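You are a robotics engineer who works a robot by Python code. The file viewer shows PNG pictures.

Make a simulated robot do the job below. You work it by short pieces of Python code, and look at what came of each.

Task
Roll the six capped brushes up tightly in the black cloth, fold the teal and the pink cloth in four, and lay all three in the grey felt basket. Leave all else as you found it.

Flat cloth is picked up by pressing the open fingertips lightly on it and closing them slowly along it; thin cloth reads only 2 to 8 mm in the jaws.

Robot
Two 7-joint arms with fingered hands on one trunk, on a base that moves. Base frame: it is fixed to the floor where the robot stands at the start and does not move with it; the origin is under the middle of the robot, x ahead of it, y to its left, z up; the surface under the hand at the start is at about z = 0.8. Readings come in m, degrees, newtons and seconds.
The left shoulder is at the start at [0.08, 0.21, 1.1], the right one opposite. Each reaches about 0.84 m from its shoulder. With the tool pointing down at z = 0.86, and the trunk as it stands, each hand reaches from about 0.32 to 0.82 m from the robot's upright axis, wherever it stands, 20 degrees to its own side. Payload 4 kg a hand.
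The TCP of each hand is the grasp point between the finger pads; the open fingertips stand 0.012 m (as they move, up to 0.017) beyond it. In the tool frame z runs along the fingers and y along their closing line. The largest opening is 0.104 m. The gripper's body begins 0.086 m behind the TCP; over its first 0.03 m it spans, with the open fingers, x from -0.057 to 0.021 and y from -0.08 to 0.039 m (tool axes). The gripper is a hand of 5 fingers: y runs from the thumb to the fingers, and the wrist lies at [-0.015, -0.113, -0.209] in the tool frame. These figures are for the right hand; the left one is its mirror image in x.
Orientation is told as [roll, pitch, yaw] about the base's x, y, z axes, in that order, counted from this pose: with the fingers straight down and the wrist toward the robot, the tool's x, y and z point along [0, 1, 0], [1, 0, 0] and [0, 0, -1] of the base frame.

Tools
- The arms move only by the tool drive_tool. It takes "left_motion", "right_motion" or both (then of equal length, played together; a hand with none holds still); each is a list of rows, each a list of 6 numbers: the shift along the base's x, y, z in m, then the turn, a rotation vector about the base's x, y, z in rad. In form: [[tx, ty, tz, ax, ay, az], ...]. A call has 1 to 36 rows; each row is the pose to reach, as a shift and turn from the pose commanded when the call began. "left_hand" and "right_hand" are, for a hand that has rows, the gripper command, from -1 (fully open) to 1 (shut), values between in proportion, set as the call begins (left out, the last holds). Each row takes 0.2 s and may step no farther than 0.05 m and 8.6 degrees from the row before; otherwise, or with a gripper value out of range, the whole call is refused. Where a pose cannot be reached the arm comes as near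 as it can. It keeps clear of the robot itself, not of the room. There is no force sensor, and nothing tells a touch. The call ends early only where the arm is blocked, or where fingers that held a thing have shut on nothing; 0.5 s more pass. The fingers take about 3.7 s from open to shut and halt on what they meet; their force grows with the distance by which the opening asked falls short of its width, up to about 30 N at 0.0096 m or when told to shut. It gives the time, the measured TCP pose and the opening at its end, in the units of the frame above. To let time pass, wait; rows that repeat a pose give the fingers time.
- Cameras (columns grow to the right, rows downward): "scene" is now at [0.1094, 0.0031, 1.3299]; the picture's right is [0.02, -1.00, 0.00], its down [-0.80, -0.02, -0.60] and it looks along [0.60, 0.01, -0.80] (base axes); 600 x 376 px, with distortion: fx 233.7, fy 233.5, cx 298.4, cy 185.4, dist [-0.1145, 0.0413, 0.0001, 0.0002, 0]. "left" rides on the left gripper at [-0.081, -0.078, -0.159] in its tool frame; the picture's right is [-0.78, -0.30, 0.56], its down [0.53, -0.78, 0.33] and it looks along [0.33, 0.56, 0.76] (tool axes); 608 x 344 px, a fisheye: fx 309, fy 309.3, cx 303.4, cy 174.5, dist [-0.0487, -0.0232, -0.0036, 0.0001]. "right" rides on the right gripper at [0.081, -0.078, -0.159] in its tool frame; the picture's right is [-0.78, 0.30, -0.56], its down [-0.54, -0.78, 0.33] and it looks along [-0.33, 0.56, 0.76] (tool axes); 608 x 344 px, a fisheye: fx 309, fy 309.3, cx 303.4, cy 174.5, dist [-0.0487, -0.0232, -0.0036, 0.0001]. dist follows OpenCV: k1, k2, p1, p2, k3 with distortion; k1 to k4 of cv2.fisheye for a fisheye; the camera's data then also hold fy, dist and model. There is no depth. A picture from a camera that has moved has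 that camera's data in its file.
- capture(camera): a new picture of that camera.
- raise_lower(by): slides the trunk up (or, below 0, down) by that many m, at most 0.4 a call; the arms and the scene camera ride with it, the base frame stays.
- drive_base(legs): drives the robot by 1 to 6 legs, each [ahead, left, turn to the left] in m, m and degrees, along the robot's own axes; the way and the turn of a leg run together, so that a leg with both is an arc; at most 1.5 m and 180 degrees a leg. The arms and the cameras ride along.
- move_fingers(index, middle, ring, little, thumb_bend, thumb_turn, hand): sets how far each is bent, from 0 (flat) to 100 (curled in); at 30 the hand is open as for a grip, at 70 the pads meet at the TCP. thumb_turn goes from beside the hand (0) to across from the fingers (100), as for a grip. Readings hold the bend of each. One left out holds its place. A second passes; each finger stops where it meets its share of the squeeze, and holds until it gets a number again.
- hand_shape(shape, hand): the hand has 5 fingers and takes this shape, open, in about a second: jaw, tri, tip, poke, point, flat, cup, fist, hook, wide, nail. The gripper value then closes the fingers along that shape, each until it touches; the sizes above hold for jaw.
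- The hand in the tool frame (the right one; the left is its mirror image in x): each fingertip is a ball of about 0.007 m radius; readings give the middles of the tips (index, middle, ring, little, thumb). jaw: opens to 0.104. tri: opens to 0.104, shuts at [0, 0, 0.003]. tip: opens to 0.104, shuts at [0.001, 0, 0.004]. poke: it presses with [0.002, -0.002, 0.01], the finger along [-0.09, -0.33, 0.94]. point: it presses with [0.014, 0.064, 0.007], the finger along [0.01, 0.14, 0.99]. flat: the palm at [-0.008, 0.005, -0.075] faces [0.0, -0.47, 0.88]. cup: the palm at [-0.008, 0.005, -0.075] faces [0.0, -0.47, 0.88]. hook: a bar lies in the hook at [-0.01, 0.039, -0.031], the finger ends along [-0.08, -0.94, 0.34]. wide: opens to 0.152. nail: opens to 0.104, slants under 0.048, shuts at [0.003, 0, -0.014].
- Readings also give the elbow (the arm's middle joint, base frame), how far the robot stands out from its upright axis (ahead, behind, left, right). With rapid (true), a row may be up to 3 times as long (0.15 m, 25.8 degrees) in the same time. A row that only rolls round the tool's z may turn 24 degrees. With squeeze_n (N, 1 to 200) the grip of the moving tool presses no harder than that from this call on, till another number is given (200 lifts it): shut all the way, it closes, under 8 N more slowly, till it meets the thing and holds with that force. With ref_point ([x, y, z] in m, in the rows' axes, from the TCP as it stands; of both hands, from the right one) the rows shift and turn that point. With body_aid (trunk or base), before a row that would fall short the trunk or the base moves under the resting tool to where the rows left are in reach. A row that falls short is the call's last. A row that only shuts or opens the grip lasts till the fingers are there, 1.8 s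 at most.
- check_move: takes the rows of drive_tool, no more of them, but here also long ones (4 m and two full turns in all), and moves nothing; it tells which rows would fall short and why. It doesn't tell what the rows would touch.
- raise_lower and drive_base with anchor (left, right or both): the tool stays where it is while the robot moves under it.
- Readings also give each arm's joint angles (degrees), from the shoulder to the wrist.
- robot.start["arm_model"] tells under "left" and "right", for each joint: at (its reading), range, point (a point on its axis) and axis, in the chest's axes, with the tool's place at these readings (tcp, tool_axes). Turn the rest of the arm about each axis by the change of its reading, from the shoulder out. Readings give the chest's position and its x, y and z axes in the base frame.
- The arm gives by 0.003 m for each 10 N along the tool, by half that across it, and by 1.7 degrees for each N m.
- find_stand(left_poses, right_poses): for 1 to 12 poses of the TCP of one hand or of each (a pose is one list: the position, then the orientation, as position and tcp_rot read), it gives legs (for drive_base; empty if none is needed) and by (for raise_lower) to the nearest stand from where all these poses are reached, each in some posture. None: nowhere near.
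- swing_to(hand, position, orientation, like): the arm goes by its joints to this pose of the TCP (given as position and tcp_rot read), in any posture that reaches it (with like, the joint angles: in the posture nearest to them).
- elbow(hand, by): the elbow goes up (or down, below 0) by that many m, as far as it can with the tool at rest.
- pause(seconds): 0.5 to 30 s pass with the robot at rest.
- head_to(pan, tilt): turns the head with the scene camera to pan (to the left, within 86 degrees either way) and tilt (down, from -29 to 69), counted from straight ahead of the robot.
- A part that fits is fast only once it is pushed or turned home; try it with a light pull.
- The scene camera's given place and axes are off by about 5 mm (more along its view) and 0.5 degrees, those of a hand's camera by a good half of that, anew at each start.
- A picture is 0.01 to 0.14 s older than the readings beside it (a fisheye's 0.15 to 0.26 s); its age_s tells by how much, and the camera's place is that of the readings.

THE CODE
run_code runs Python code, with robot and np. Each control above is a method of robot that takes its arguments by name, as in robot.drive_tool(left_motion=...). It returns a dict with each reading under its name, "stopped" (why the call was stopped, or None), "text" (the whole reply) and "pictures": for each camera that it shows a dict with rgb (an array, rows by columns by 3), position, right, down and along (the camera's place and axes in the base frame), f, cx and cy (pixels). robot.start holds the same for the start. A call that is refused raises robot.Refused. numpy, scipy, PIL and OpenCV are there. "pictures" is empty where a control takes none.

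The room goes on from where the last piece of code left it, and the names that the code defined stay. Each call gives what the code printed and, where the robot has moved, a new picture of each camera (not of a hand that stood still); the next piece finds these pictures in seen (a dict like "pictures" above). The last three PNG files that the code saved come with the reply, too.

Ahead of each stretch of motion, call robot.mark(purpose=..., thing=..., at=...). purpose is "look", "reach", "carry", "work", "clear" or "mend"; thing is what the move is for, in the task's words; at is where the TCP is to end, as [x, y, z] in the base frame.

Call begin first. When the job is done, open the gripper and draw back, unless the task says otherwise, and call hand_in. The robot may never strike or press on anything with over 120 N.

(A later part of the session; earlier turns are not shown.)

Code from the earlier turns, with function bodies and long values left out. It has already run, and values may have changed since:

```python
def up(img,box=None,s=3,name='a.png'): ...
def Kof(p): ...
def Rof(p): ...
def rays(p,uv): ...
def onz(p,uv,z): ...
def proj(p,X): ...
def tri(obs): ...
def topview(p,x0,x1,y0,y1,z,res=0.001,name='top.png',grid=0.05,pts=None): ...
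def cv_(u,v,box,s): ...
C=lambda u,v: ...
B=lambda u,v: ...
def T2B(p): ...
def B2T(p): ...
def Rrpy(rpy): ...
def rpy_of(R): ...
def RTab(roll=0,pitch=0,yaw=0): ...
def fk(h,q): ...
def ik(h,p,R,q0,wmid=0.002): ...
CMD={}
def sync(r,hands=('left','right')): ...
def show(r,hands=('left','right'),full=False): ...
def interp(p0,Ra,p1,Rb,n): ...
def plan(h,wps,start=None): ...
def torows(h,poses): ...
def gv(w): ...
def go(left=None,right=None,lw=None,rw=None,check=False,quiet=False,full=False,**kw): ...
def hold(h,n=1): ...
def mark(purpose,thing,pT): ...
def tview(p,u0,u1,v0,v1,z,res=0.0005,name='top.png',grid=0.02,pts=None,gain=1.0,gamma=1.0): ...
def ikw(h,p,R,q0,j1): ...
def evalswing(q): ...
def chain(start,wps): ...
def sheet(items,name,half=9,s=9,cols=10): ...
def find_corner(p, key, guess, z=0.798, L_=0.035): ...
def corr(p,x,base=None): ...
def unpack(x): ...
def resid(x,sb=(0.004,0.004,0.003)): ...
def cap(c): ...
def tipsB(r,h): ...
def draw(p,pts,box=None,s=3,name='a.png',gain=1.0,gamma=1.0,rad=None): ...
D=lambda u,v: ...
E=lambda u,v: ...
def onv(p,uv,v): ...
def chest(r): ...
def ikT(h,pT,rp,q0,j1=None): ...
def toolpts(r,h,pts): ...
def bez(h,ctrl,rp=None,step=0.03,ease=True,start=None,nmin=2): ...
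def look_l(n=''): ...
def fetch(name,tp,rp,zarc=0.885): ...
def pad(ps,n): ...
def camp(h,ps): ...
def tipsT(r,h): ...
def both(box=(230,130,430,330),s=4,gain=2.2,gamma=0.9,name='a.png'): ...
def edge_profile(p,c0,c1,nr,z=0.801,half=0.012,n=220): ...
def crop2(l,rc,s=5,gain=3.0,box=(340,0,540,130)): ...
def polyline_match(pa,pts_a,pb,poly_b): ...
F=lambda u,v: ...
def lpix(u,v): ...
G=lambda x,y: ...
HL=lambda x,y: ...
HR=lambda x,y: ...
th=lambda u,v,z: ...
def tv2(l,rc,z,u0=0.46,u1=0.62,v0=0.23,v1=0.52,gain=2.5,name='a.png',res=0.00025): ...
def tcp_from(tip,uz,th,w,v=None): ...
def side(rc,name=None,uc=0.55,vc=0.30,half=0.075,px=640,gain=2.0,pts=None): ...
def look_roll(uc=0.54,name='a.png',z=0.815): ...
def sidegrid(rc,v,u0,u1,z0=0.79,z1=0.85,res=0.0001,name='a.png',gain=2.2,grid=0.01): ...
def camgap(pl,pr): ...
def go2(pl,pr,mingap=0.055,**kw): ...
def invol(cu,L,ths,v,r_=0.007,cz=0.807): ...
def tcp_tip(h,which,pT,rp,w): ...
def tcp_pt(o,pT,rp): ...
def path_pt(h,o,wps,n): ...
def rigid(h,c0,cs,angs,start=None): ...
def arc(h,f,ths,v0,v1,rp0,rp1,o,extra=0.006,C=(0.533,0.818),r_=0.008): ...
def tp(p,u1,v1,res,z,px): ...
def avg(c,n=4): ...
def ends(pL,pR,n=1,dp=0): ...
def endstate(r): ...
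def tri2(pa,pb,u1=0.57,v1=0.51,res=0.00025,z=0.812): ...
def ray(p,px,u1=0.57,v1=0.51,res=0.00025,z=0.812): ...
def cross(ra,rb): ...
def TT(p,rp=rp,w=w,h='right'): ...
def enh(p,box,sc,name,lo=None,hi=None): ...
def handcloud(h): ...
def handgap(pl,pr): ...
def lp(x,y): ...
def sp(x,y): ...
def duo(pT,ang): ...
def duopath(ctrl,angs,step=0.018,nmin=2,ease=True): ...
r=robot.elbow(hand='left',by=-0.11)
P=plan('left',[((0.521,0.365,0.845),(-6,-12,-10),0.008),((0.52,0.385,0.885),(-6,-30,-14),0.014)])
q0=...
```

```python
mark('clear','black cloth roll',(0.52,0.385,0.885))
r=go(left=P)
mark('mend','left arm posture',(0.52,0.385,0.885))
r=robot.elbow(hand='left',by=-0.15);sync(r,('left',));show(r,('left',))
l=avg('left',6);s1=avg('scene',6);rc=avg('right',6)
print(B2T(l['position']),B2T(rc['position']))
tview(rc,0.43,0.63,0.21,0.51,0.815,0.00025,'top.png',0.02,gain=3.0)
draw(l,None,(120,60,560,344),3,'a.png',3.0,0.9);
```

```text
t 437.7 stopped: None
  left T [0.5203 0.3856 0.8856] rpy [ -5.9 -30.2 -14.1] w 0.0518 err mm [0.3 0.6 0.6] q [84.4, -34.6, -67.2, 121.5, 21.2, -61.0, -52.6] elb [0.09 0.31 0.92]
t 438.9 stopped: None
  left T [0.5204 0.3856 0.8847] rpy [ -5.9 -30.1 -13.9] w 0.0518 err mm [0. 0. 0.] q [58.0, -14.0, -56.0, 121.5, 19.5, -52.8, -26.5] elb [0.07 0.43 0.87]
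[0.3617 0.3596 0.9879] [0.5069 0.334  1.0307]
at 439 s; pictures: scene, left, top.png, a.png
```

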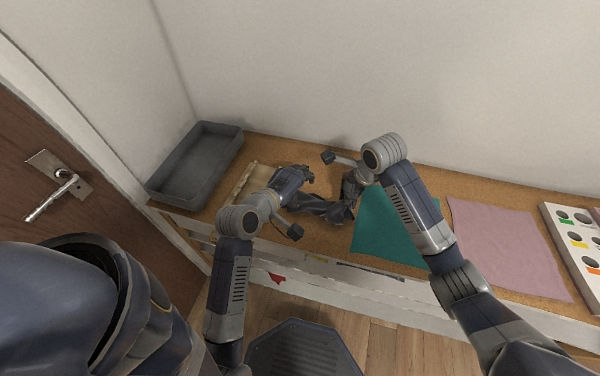

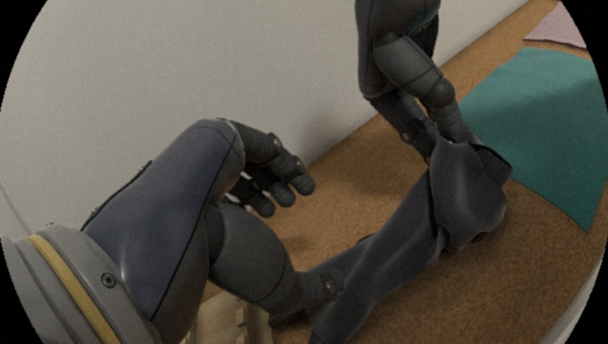

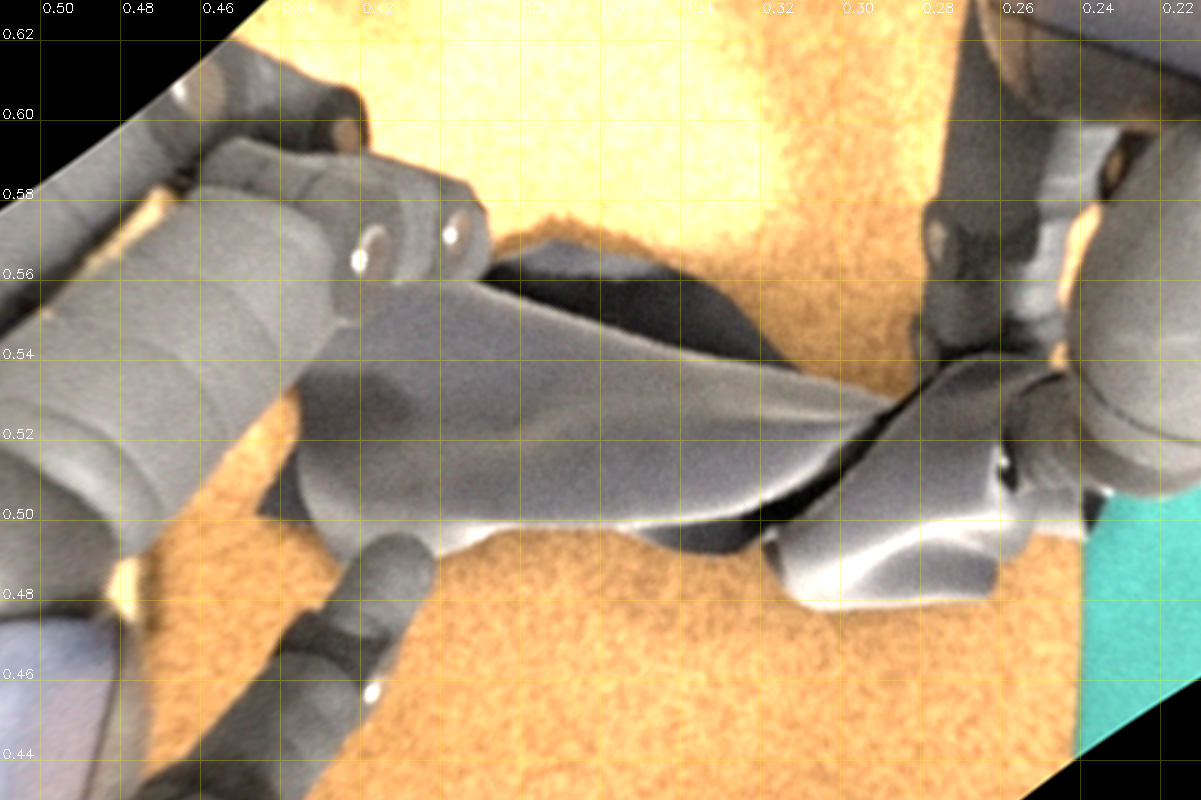

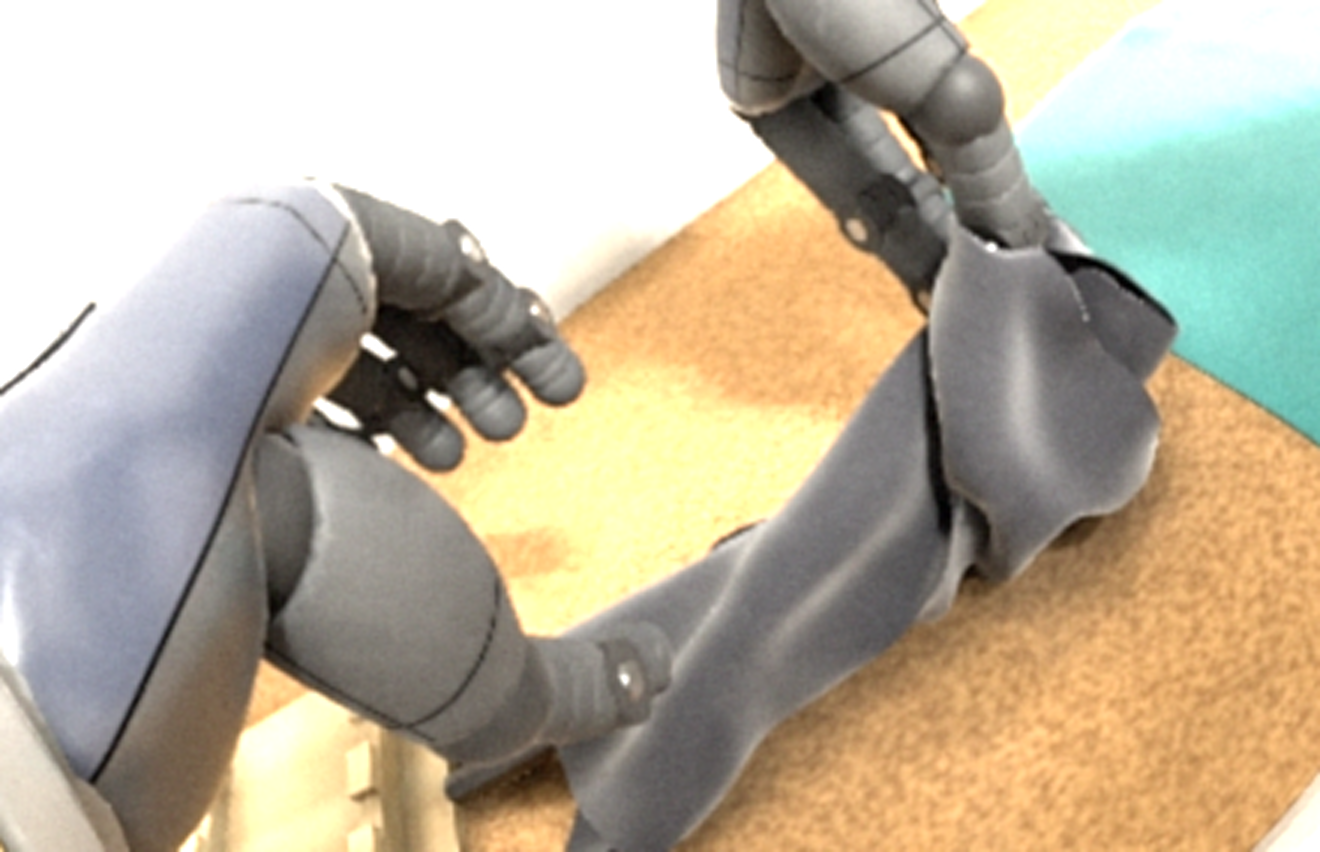

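```python
mark('clear','black cloth roll',(0.55,0.21,0.90))
P=bez('right',[(0.541,0.275,0.848),(0.545,0.275,0.841)],None,step=0.005)
go(right=P,quiet=True)
P=plan('right',[((0.556,0.274,0.841),None,0.003)])
go(right=P,rw=0.028,quiet=True)
P=bez('right',[(0.558,0.268,0.885),(0.55,0.205,0.895)],(5,5,15),step=0.02)
r=go(right=P)
l=avg('left',6);s1=avg('scene',6);rc=avg('right',6)
print(B2T(l['position']),B2T(rc['position']))
tview(rc,0.43,0.63,0.21,0.51,0.815,0.00025,'top.png',0.02,gain=3.0)
tview(l,0.43,0.63,0.21,0.51,0.815,0.00025,'a.png',0.02,gain=3.0);
```

```text
t 443.3 stopped: None
  right T [0.5506 0.2039 0.8945] rpy [ 4.6  5.  14.8] w 0.0283 err mm [ 0.6 -1.1 -0.5] q [22.3, 40.8, -47.6, 101.2, 26.1, -94.4, 24.2] elb [ 0.29 -0.01  0.92]
[0.3615 0.3591 0.9879] [0.4719 0.2558 1.0616]
at 443 s; pictures: scene, right, top.png, a.png
```

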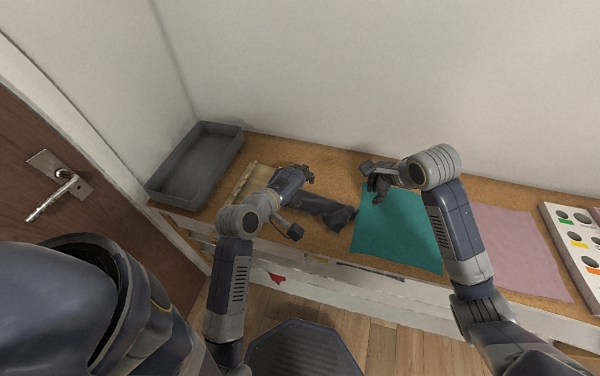

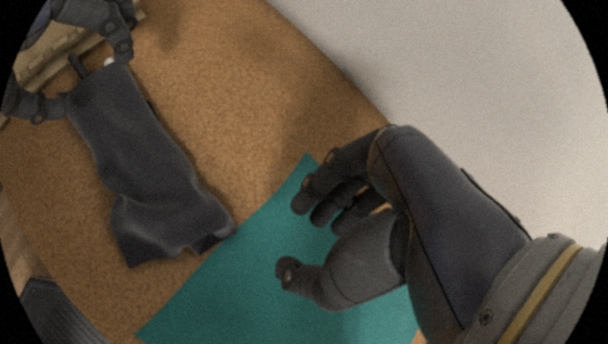

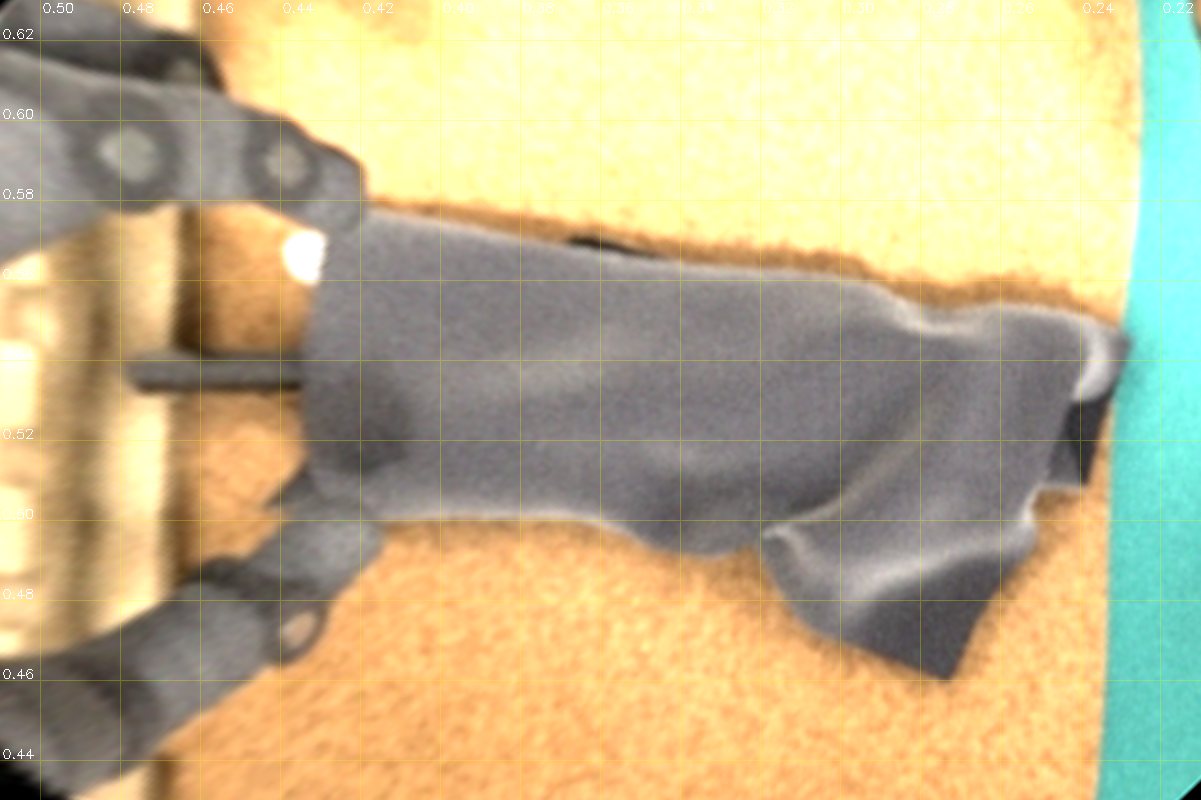

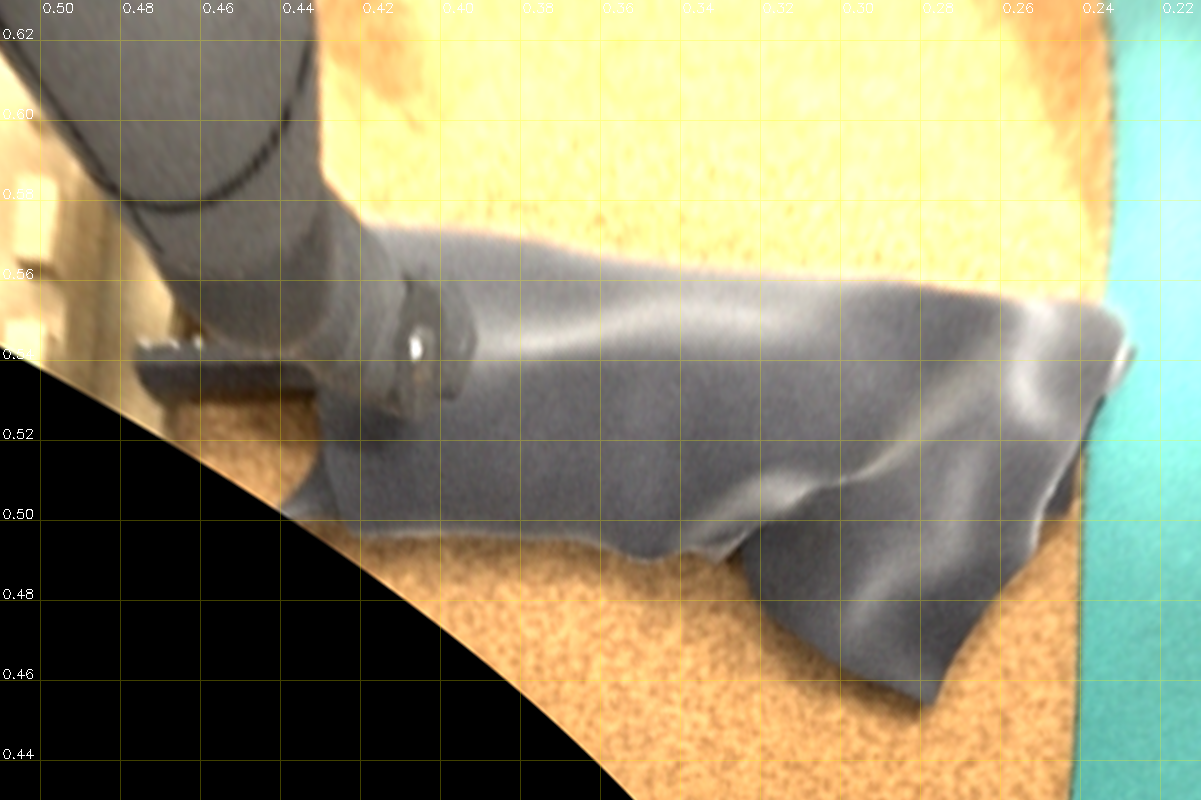

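```python
rp=(-4,-3,-6)
mark('work','black cloth roll',(0.556,0.353,0.8195))
P=bez('left',[(0.57,0.385,0.89),(0.592,0.356,0.875),(0.592,0.353,0.822)],rp,step=0.016)
P2=plan('left',[((0.592,0.353,0.8195),rp,0.005),((0.556,0.353,0.8195),rp,0.006)],start=P[-1])
print(handgap(P+P2,[CMD['right']]).round(3))
go(left=P+P2,check=True)
```

```text
[0.12  0.104 0.085 0.066 0.049 0.039 0.037 0.04  0.045 0.049 0.051 0.05  0.049 0.049 0.049 0.049 0.05 ]
17 rows every row is in reach
left fingertips at the last pose, as now bent (base frame): [[0.626, 0.267, 0.818], [0.631, 0.283, 0.817], [0.634, 0.3, 0.819], [0.639, 0.315, 0.831], [0.562, 0.288, 0.815]]
at 443 s; pictures: scene
```

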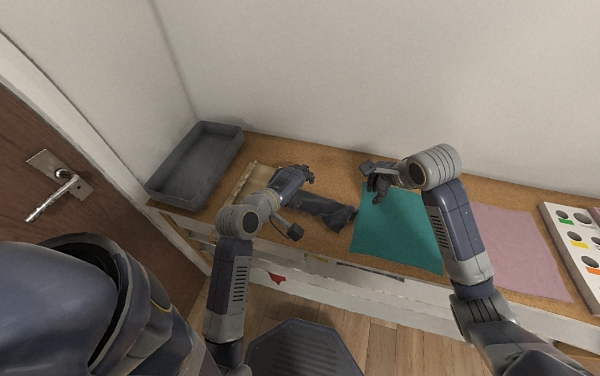

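```python
r=go(left=P+P2,lw=0.0,full=True);print(tipsT(r,'left'))
l=avg('left',6);rc=avg('right',6)
tview(rc,0.43,0.63,0.21,0.51,0.81,0.00025,'top.png',0.02,gain=3.0)
tview(l,0.43,0.63,0.21,0.51,0.81,0.00025,'a.png',0.02,gain=3.0);print(B2T(l['position']))
```

```text
t 447.1 stopped: None
  left T [0.5558 0.3522 0.8196] rpy [-3.9 -3.1 -6.3] w 0.0 err mm [-0.2 -0.8  0.1] q [30.9, 28.1, -62.8, 100.9, 8.6, -76.1, 32.8] elb [0.23 0.57 0.89]
    tips [[-0.0061, 0.002, 0.0039], [0.0112, 0.0021, 0.0031], [0.0279, 0.0007, 0.0005], [0.0418, 0.0018, -0.0119], [0.0025, -0.0022, 0.0018]] [70.0, 71.0, 72.0, 72.0, 70.0, 100.0]
[[0.5573 0.3456 0.8162]
 [0.5593 0.3628 0.8159]
 [0.5597 0.3797 0.8172]
 [0.5618 0.3943 0.8287]
 [0.554  0.3548 0.8175]]
[0.4637 0.2929 0.9766]
at 447 s; pictures: scene, left, top.png, a.png
```

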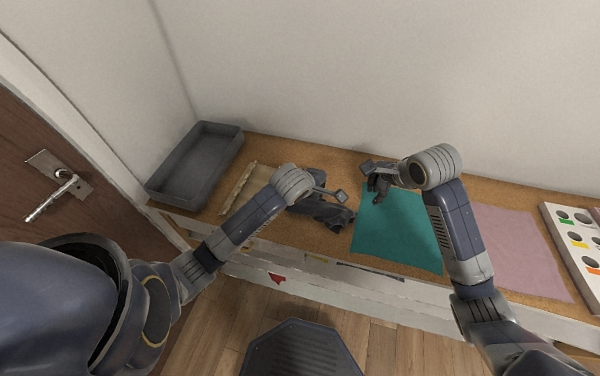

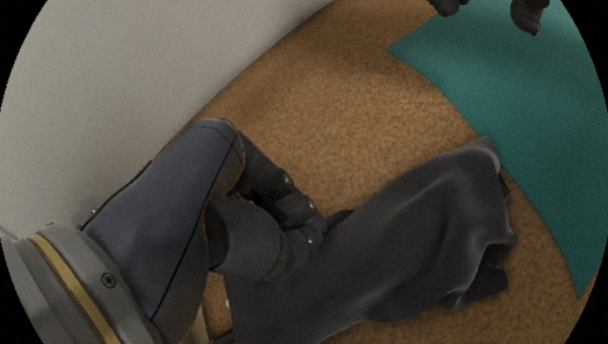

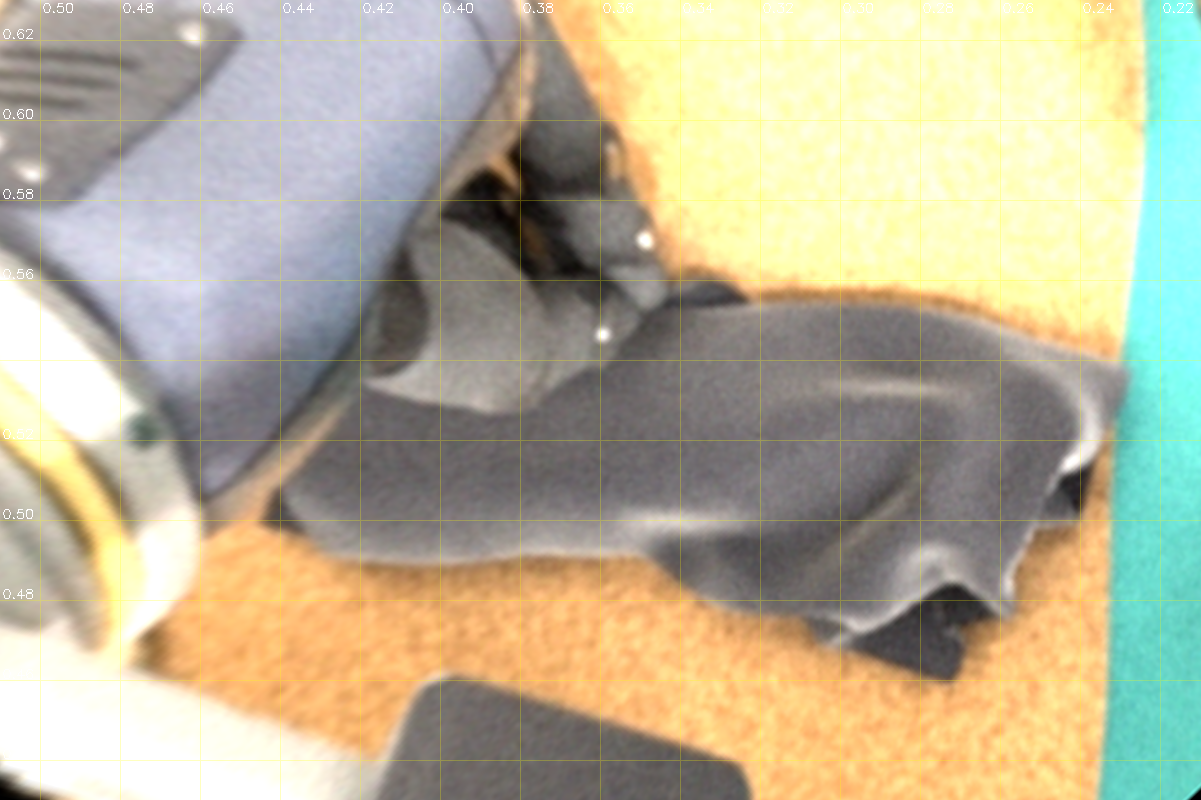

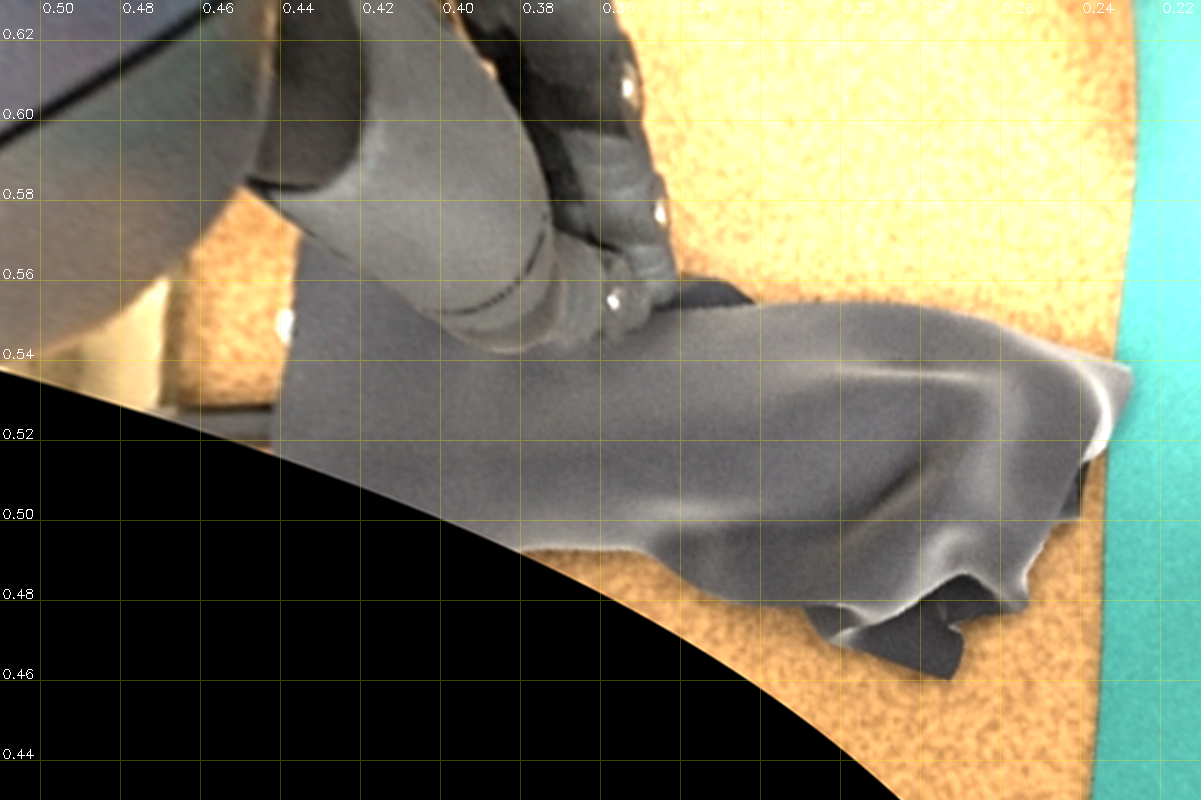

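```python
rp=(-3,8,-6)
def spread(uf0,uf1,v,y0,y1,zc,rp,h='left',dy=0.0028,v1=None):
    """rows that keep the middle fingertip on the table near (uf,v) while its tool y goes y0->y1"""
    n=max(1,int(np.ceil((y1-y0)/dy-1e-6)));out=[];sx=1 if h=='left' else -1
    for i in range(1,n+1):
        y=min(y1,y0+dy*i);s=i/n
        out.append((T2B(tcp_pt((sx*0.011,y,0.004),(uf0+(uf1-uf0)*s,v if v1 is None else v+(v1-v)*s,zc),rp)),RTab(*rp)))
    return out
mark('work','black cloth roll',(0.543,0.353,0.814))
p0=tcp_pt((0.011,0.002,0.0032),(0.5595,0.3628,0.8056),rp)
P=plan('left',[(p0,rp,0.004)])
r=go(left=P,full=True);print(tipsT(r,'left'))
P=spread(0.5595,0.5625,0.3628,0.002,0.02,0.8056,rp)
r=go(left=P,lw=0.025,full=True);print(tipsT(r,'left'))
l=avg('left',6);rc=avg('right',6)
tview(rc,0.43,0.63,0.21,0.51,0.81,0.00025,'top.png',0.02,gain=3.0)
tview(l,0.43,0.63,0.21,0.51,0.81,0.00025,'a.png',0.02,gain=3.0);print(B2T(l['position']))
```

```text
t 448.1 stopped: None
  left T [0.5572 0.3519 0.8112] rpy [-3.   7.8 -6.2] w 0.0 err mm [ 0.3 -0.3  1.6] q [24.5, 37.0, -59.3, 92.6, 19.0, -84.2, 34.3] elb [0.27 0.58 0.92]
    tips [[-0.006, 0.0006, 0.0041], [0.0112, 0.0021, 0.0031], [0.0267, 0.0003, 0.0], [0.0418, 0.0018, -0.0119], [0.0025, -0.0022, 0.0018]] [70.0, 71.0, 72.0, 72.0, 70.0, 100.0]
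[[0.5566 0.3457 0.8074]
 [0.5599 0.3627 0.8073]
 [0.5602 0.3784 0.8098]
 [0.5648 0.3936 0.8206]
 [0.555  0.3545 0.8096]]
t 450.0 stopped: None
  left T [0.5418 0.3537 0.8132] rpy [-3.   7.7 -6.2] w 0.02 err mm [-0.5 -0.4  0.3] q [26.3, 34.7, -60.3, 96.3, 17.6, -85.9, 34.2] elb [0.26 0.58 0.91]
    tips [[-0.0058, 0.0179, 0.003], [0.0111, 0.0172, 0.0025], [0.0265, 0.0184, 0.0001], [0.0432, 0.0205, -0.0119], [-0.0011, -0.0115, 0.0018]] [62.0, 63.0, 62.0, 61.0, 64.0, 100.0]
[[0.5585 0.3459 0.8081]
 [0.5596 0.3628 0.8078]
 [0.5626 0.378  0.8093]
 [0.568  0.3949 0.82  ]
 [0.5301 0.3538 0.813 ]]
[0.4802 0.2886 0.9824]
at 451 s; pictures: scene, left, top.png, a.png
```

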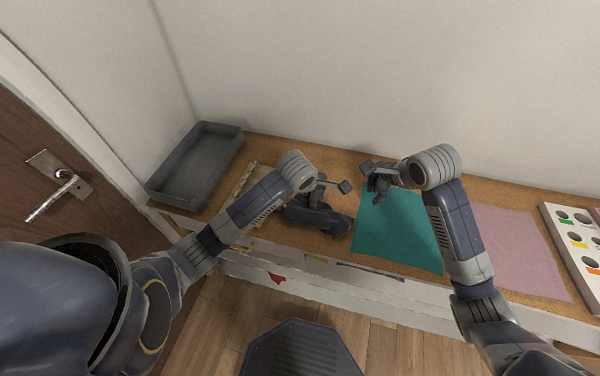

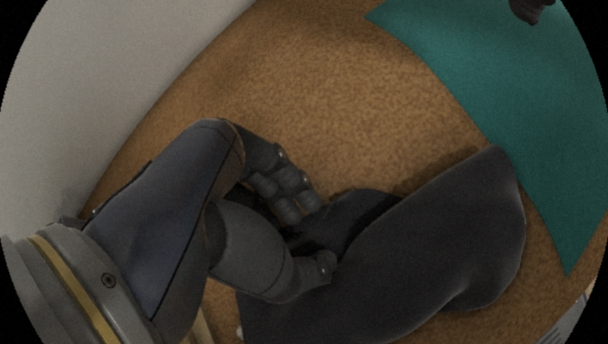

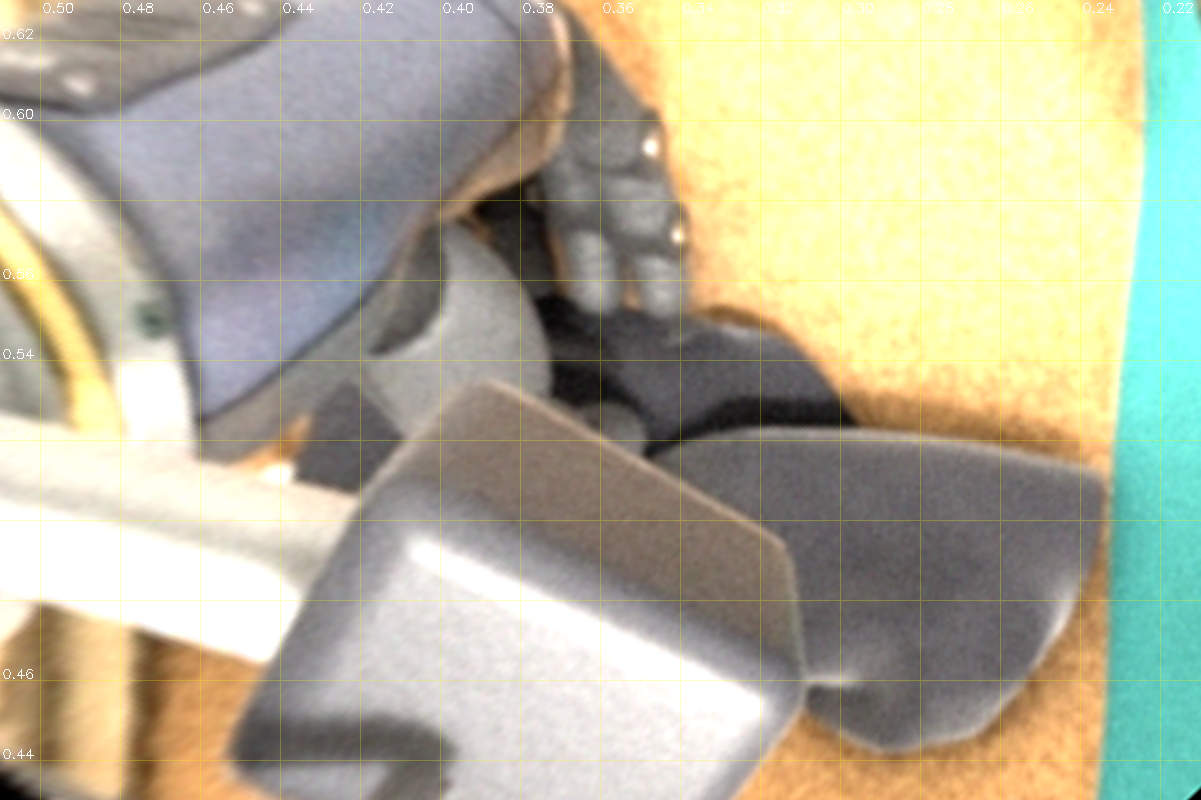

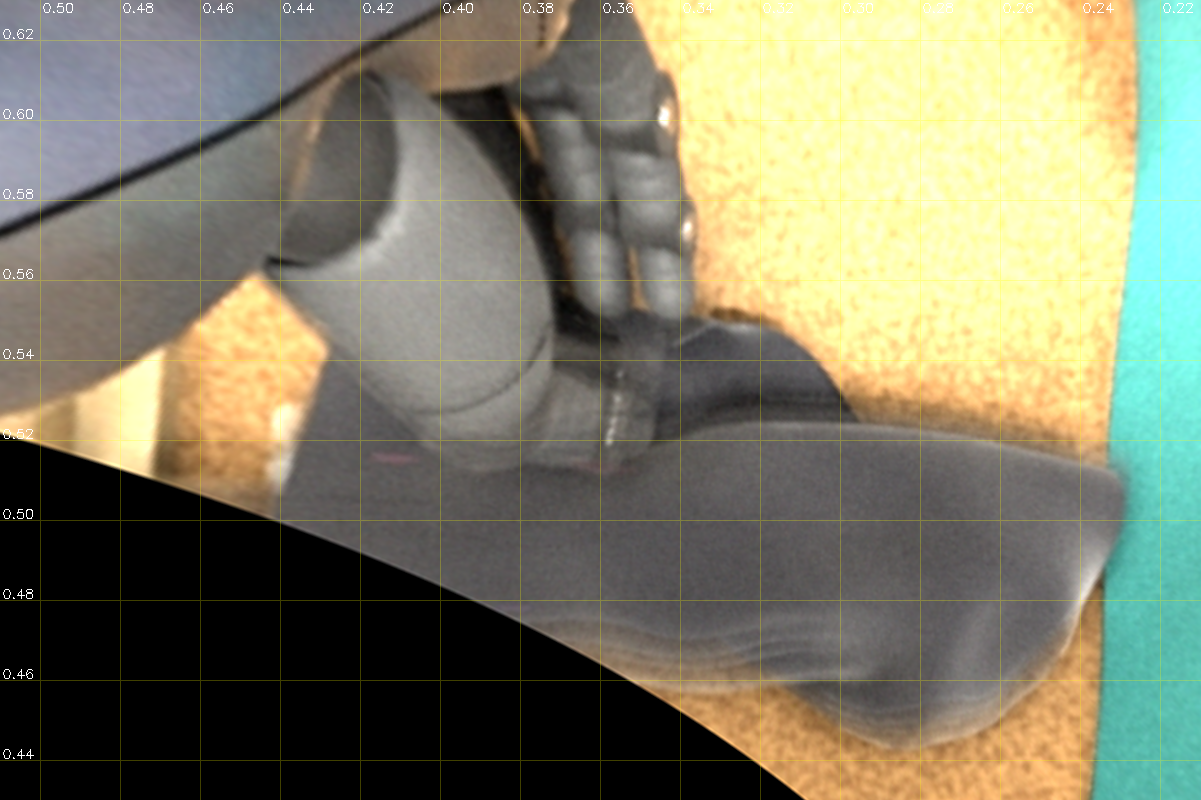

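```python
r=robot.pause(seconds=0.5);show(r,('left',),True);print(tipsT(r,'left'))
l=avg('left',8);s1=avg('scene',8)
tview(l,0.42,0.62,0.21,0.51,0.81,0.00025,'a.png',0.02,gain=3.0)
draw(l,None,(200,120,560,344),3,'b.png',3.2,0.9)
draw(s1,None,(255,165,375,250),10,'top.png',2.6,1.0);
```

```text
t 451.7 stopped: None
  left T [0.5419 0.3534 0.814 ] rpy [-3.   7.7 -6.3] w 0.025 err mm [-0.4 -0.7  1.1] q [26.2, 34.8, -60.2, 96.3, 17.7, -85.9, 34.3] elb [0.26 0.58 0.91]
    tips [[-0.006, 0.0199, 0.0043], [0.0115, 0.0206, 0.0043], [0.0283, 0.0198, 0.0], [0.0436, 0.0219, -0.0115], [-0.0004, -0.0206, 0.0032]] [61.0, 60.0, 60.0, 60.0, 60.0, 100.0]
[[0.5603 0.3451 0.8074]
 [0.5628 0.3624 0.8064]
 [0.5643 0.3793 0.8099]
 [0.5695 0.3947 0.8202]
 [0.5211 0.3551 0.8136]]
at 452 s; pictures: scene, a.png, b.png, top.png
```

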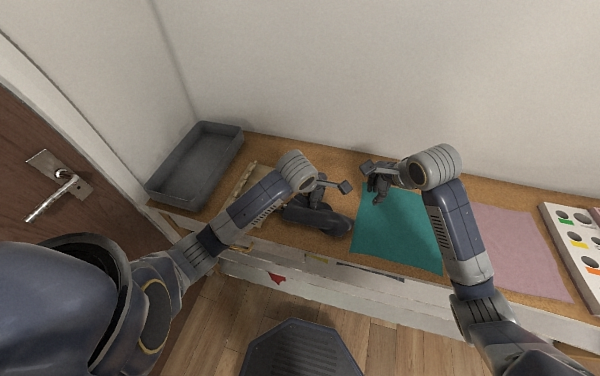

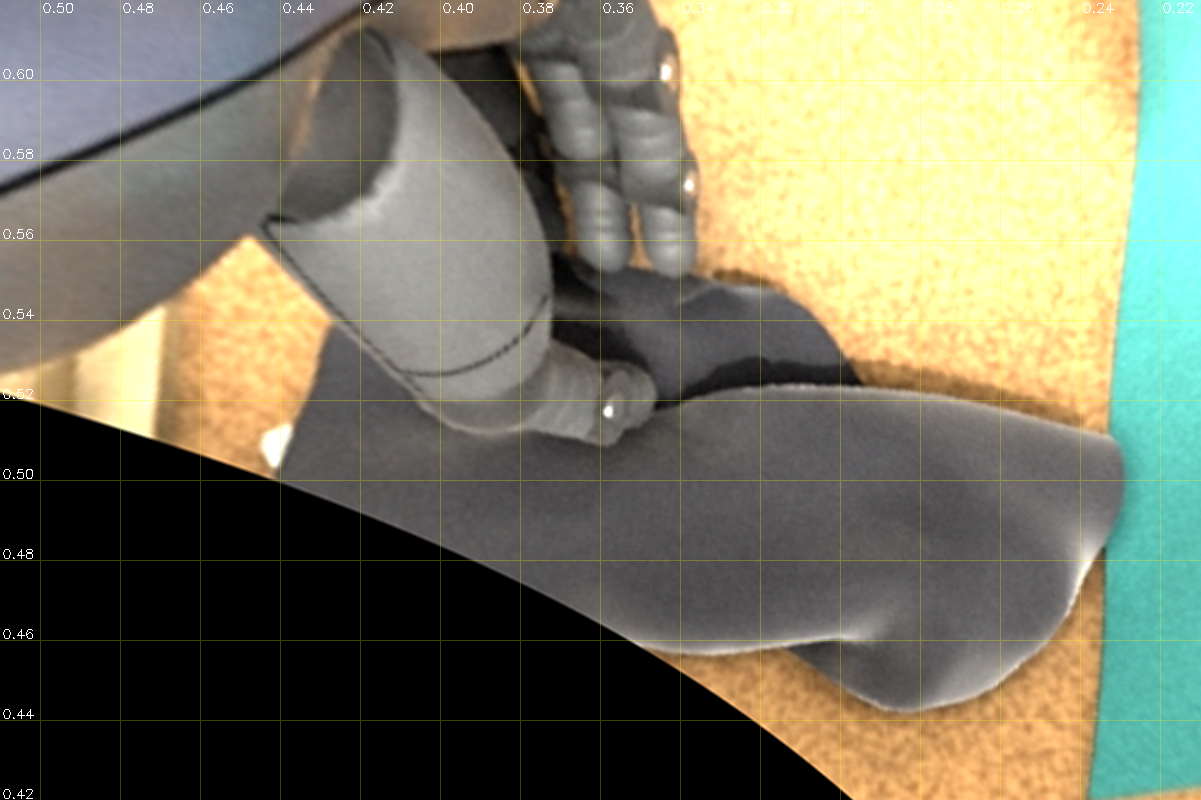

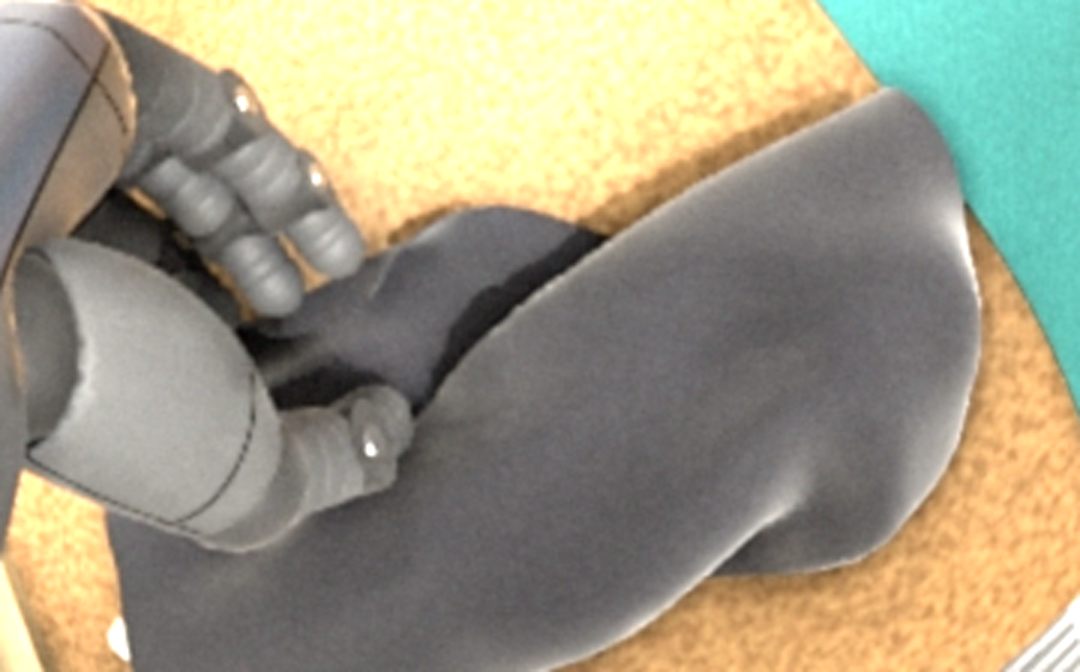

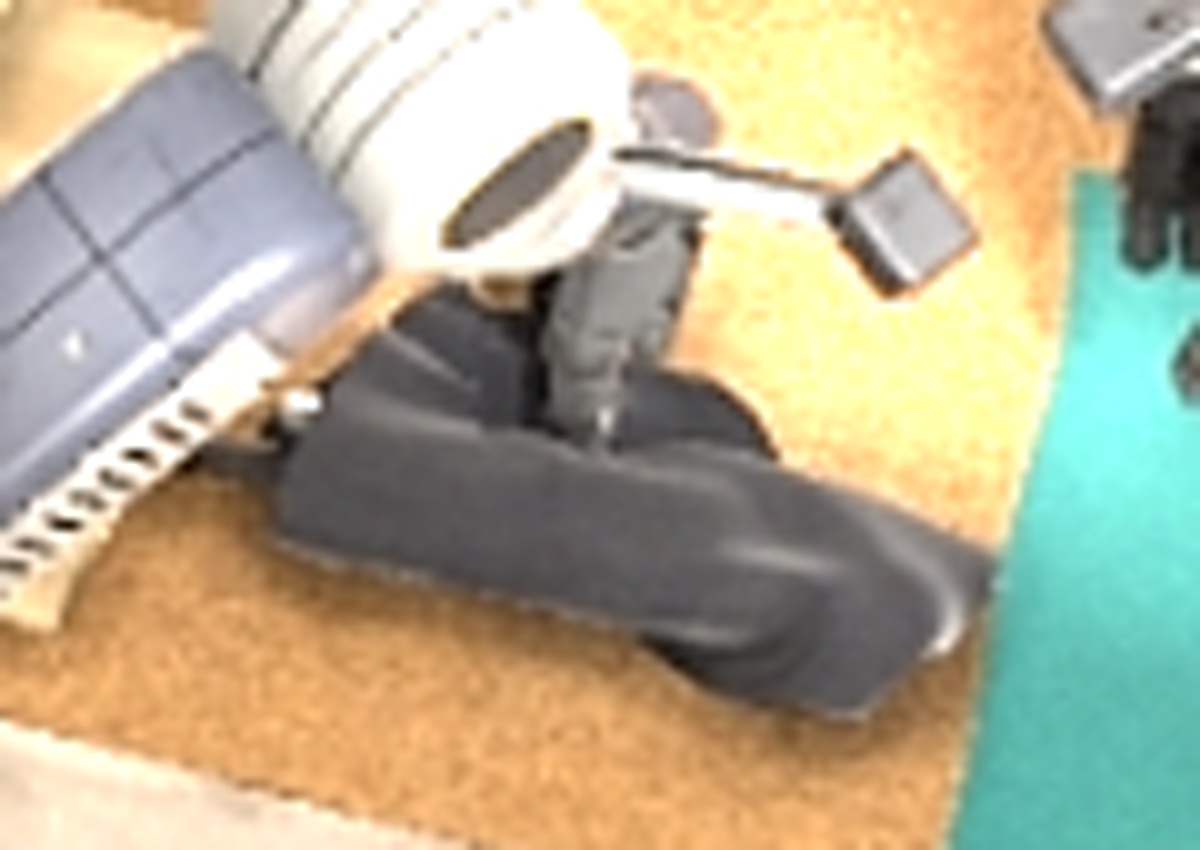

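```python
rp=(-3,8,-6)
mark('work','black cloth roll',(0.525,0.319,0.814))
pa=tcp_pt((0.011,0.0095,0.004),(0.552,0.329,0.8135),rp)
pb=tcp_pt((0.011,0.0095,0.004),(0.539,0.329,0.8125),rp)
pc=tcp_pt((0.011,0.0095,0.004),(0.5385,0.329,0.8048),rp)
P=plan('left',[((0.543,0.353,0.820),rp,0.004),(pa,rp,0.009),(pb,rp,0.005),(pc,rp,0.004)])
print(handgap(P,[CMD['right']]).round(3))
```

```text
[0.037 0.034 0.032 0.029 0.028 0.028 0.028 0.028 0.029 0.032 0.032]
at 452 s; pictures: none, as the robot has not moved
```

```python
r=go(left=P,lw=0.005,full=True);print(tipsT(r,'left'))
l=avg('left',6)
tview(l,0.42,0.62,0.21,0.51,0.81,0.00025,'a.png',0.02,gain=3.0);
```

```text
t 454.2 stopped: None
  left T [0.5288 0.3184 0.8121] rpy [-3.   7.6 -6.2] w 0.0051 err mm [ 0.1 -0.8  1.5] q [20.3, 34.4, -60.5, 96.4, 14.7, -87.2, 39.7] elb [0.27 0.56 0.91]
    tips [[-0.0062, 0.0087, 0.0036], [0.0111, 0.0088, 0.0037], [0.0281, 0.0108, 0.001], [0.0434, 0.0121, -0.0119], [0.0001, -0.0103, 0.0026]] [68.0, 68.0, 68.0, 68.0, 68.0, 100.0]
[[0.5363 0.3112 0.8077]
 [0.5381 0.3283 0.8067]
 [0.5421 0.3451 0.8082]
 [0.5467 0.3607 0.82  ]
 [0.5183 0.3195 0.8109]]
at 454 s; pictures: scene, left, a.png
```

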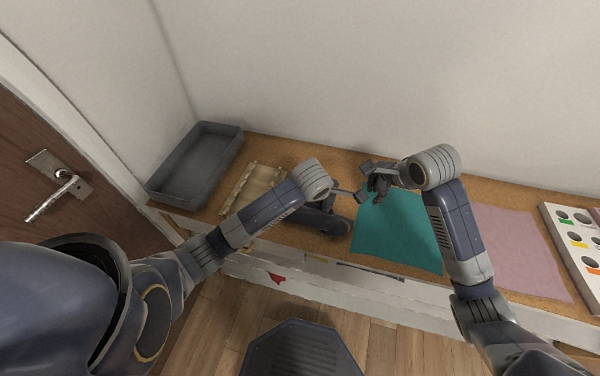

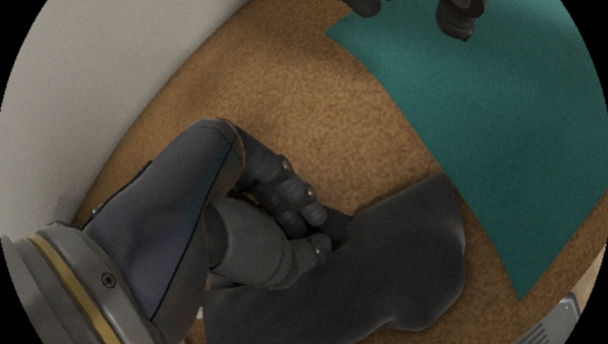

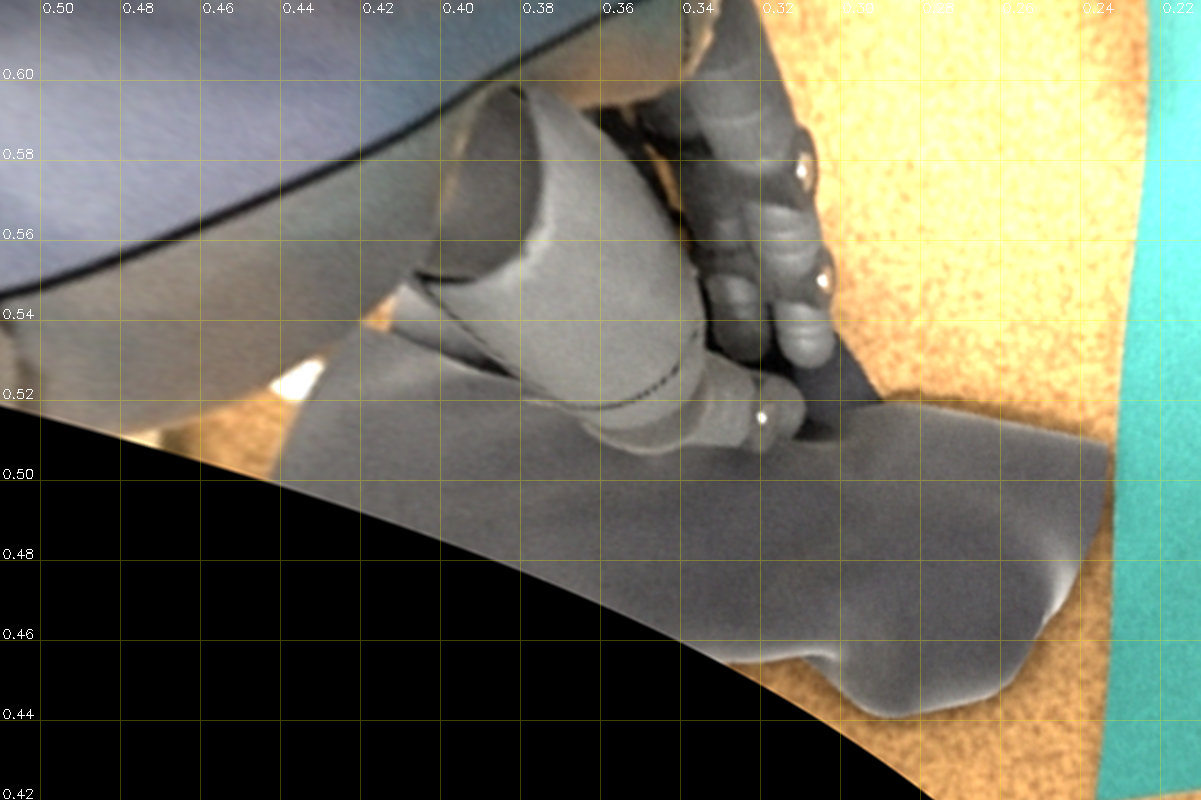

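```python
P=spread(0.5385,0.5465,0.329,0.0095,0.0205,0.8043,rp)
r=go(left=P+[P[-1]]*2,lw=0.026,full=True);print(tipsT(r,'left'))
l=avg('left',6);s1=avg('scene',6)
tview(l,0.42,0.62,0.21,0.51,0.81,0.00025,'a.png',0.02,gain=3.0)
draw(s1,None,(255,165,375,250),10,'top.png',2.6,1.0);
```

```text
t 457.0 stopped: None
  left T [0.5252 0.3197 0.8137] rpy [-3.1  7.6 -6.2] w 0.026 err mm [-0.6 -0.7  2. ] q [21.4, 34.6, -61.7, 97.3, 15.2, -87.5, 40.3] elb [0.27 0.57 0.91]
    tips [[-0.0065, 0.0202, 0.0042], [0.0122, 0.0193, 0.0037], [0.0273, 0.021, 0.0005], [0.0425, 0.022, -0.0119], [-0.0003, -0.0208, 0.003]] [60.0, 60.0, 60.0, 60.0, 60.0, 100.0]
[[0.5439 0.3109 0.8072]
 [0.545  0.3296 0.8068]
 [0.5486 0.3445 0.809 ]
 [0.5528 0.36   0.8203]
 [0.5043 0.3215 0.8135]]
at 458 s; pictures: scene, left, a.png, top.png
```

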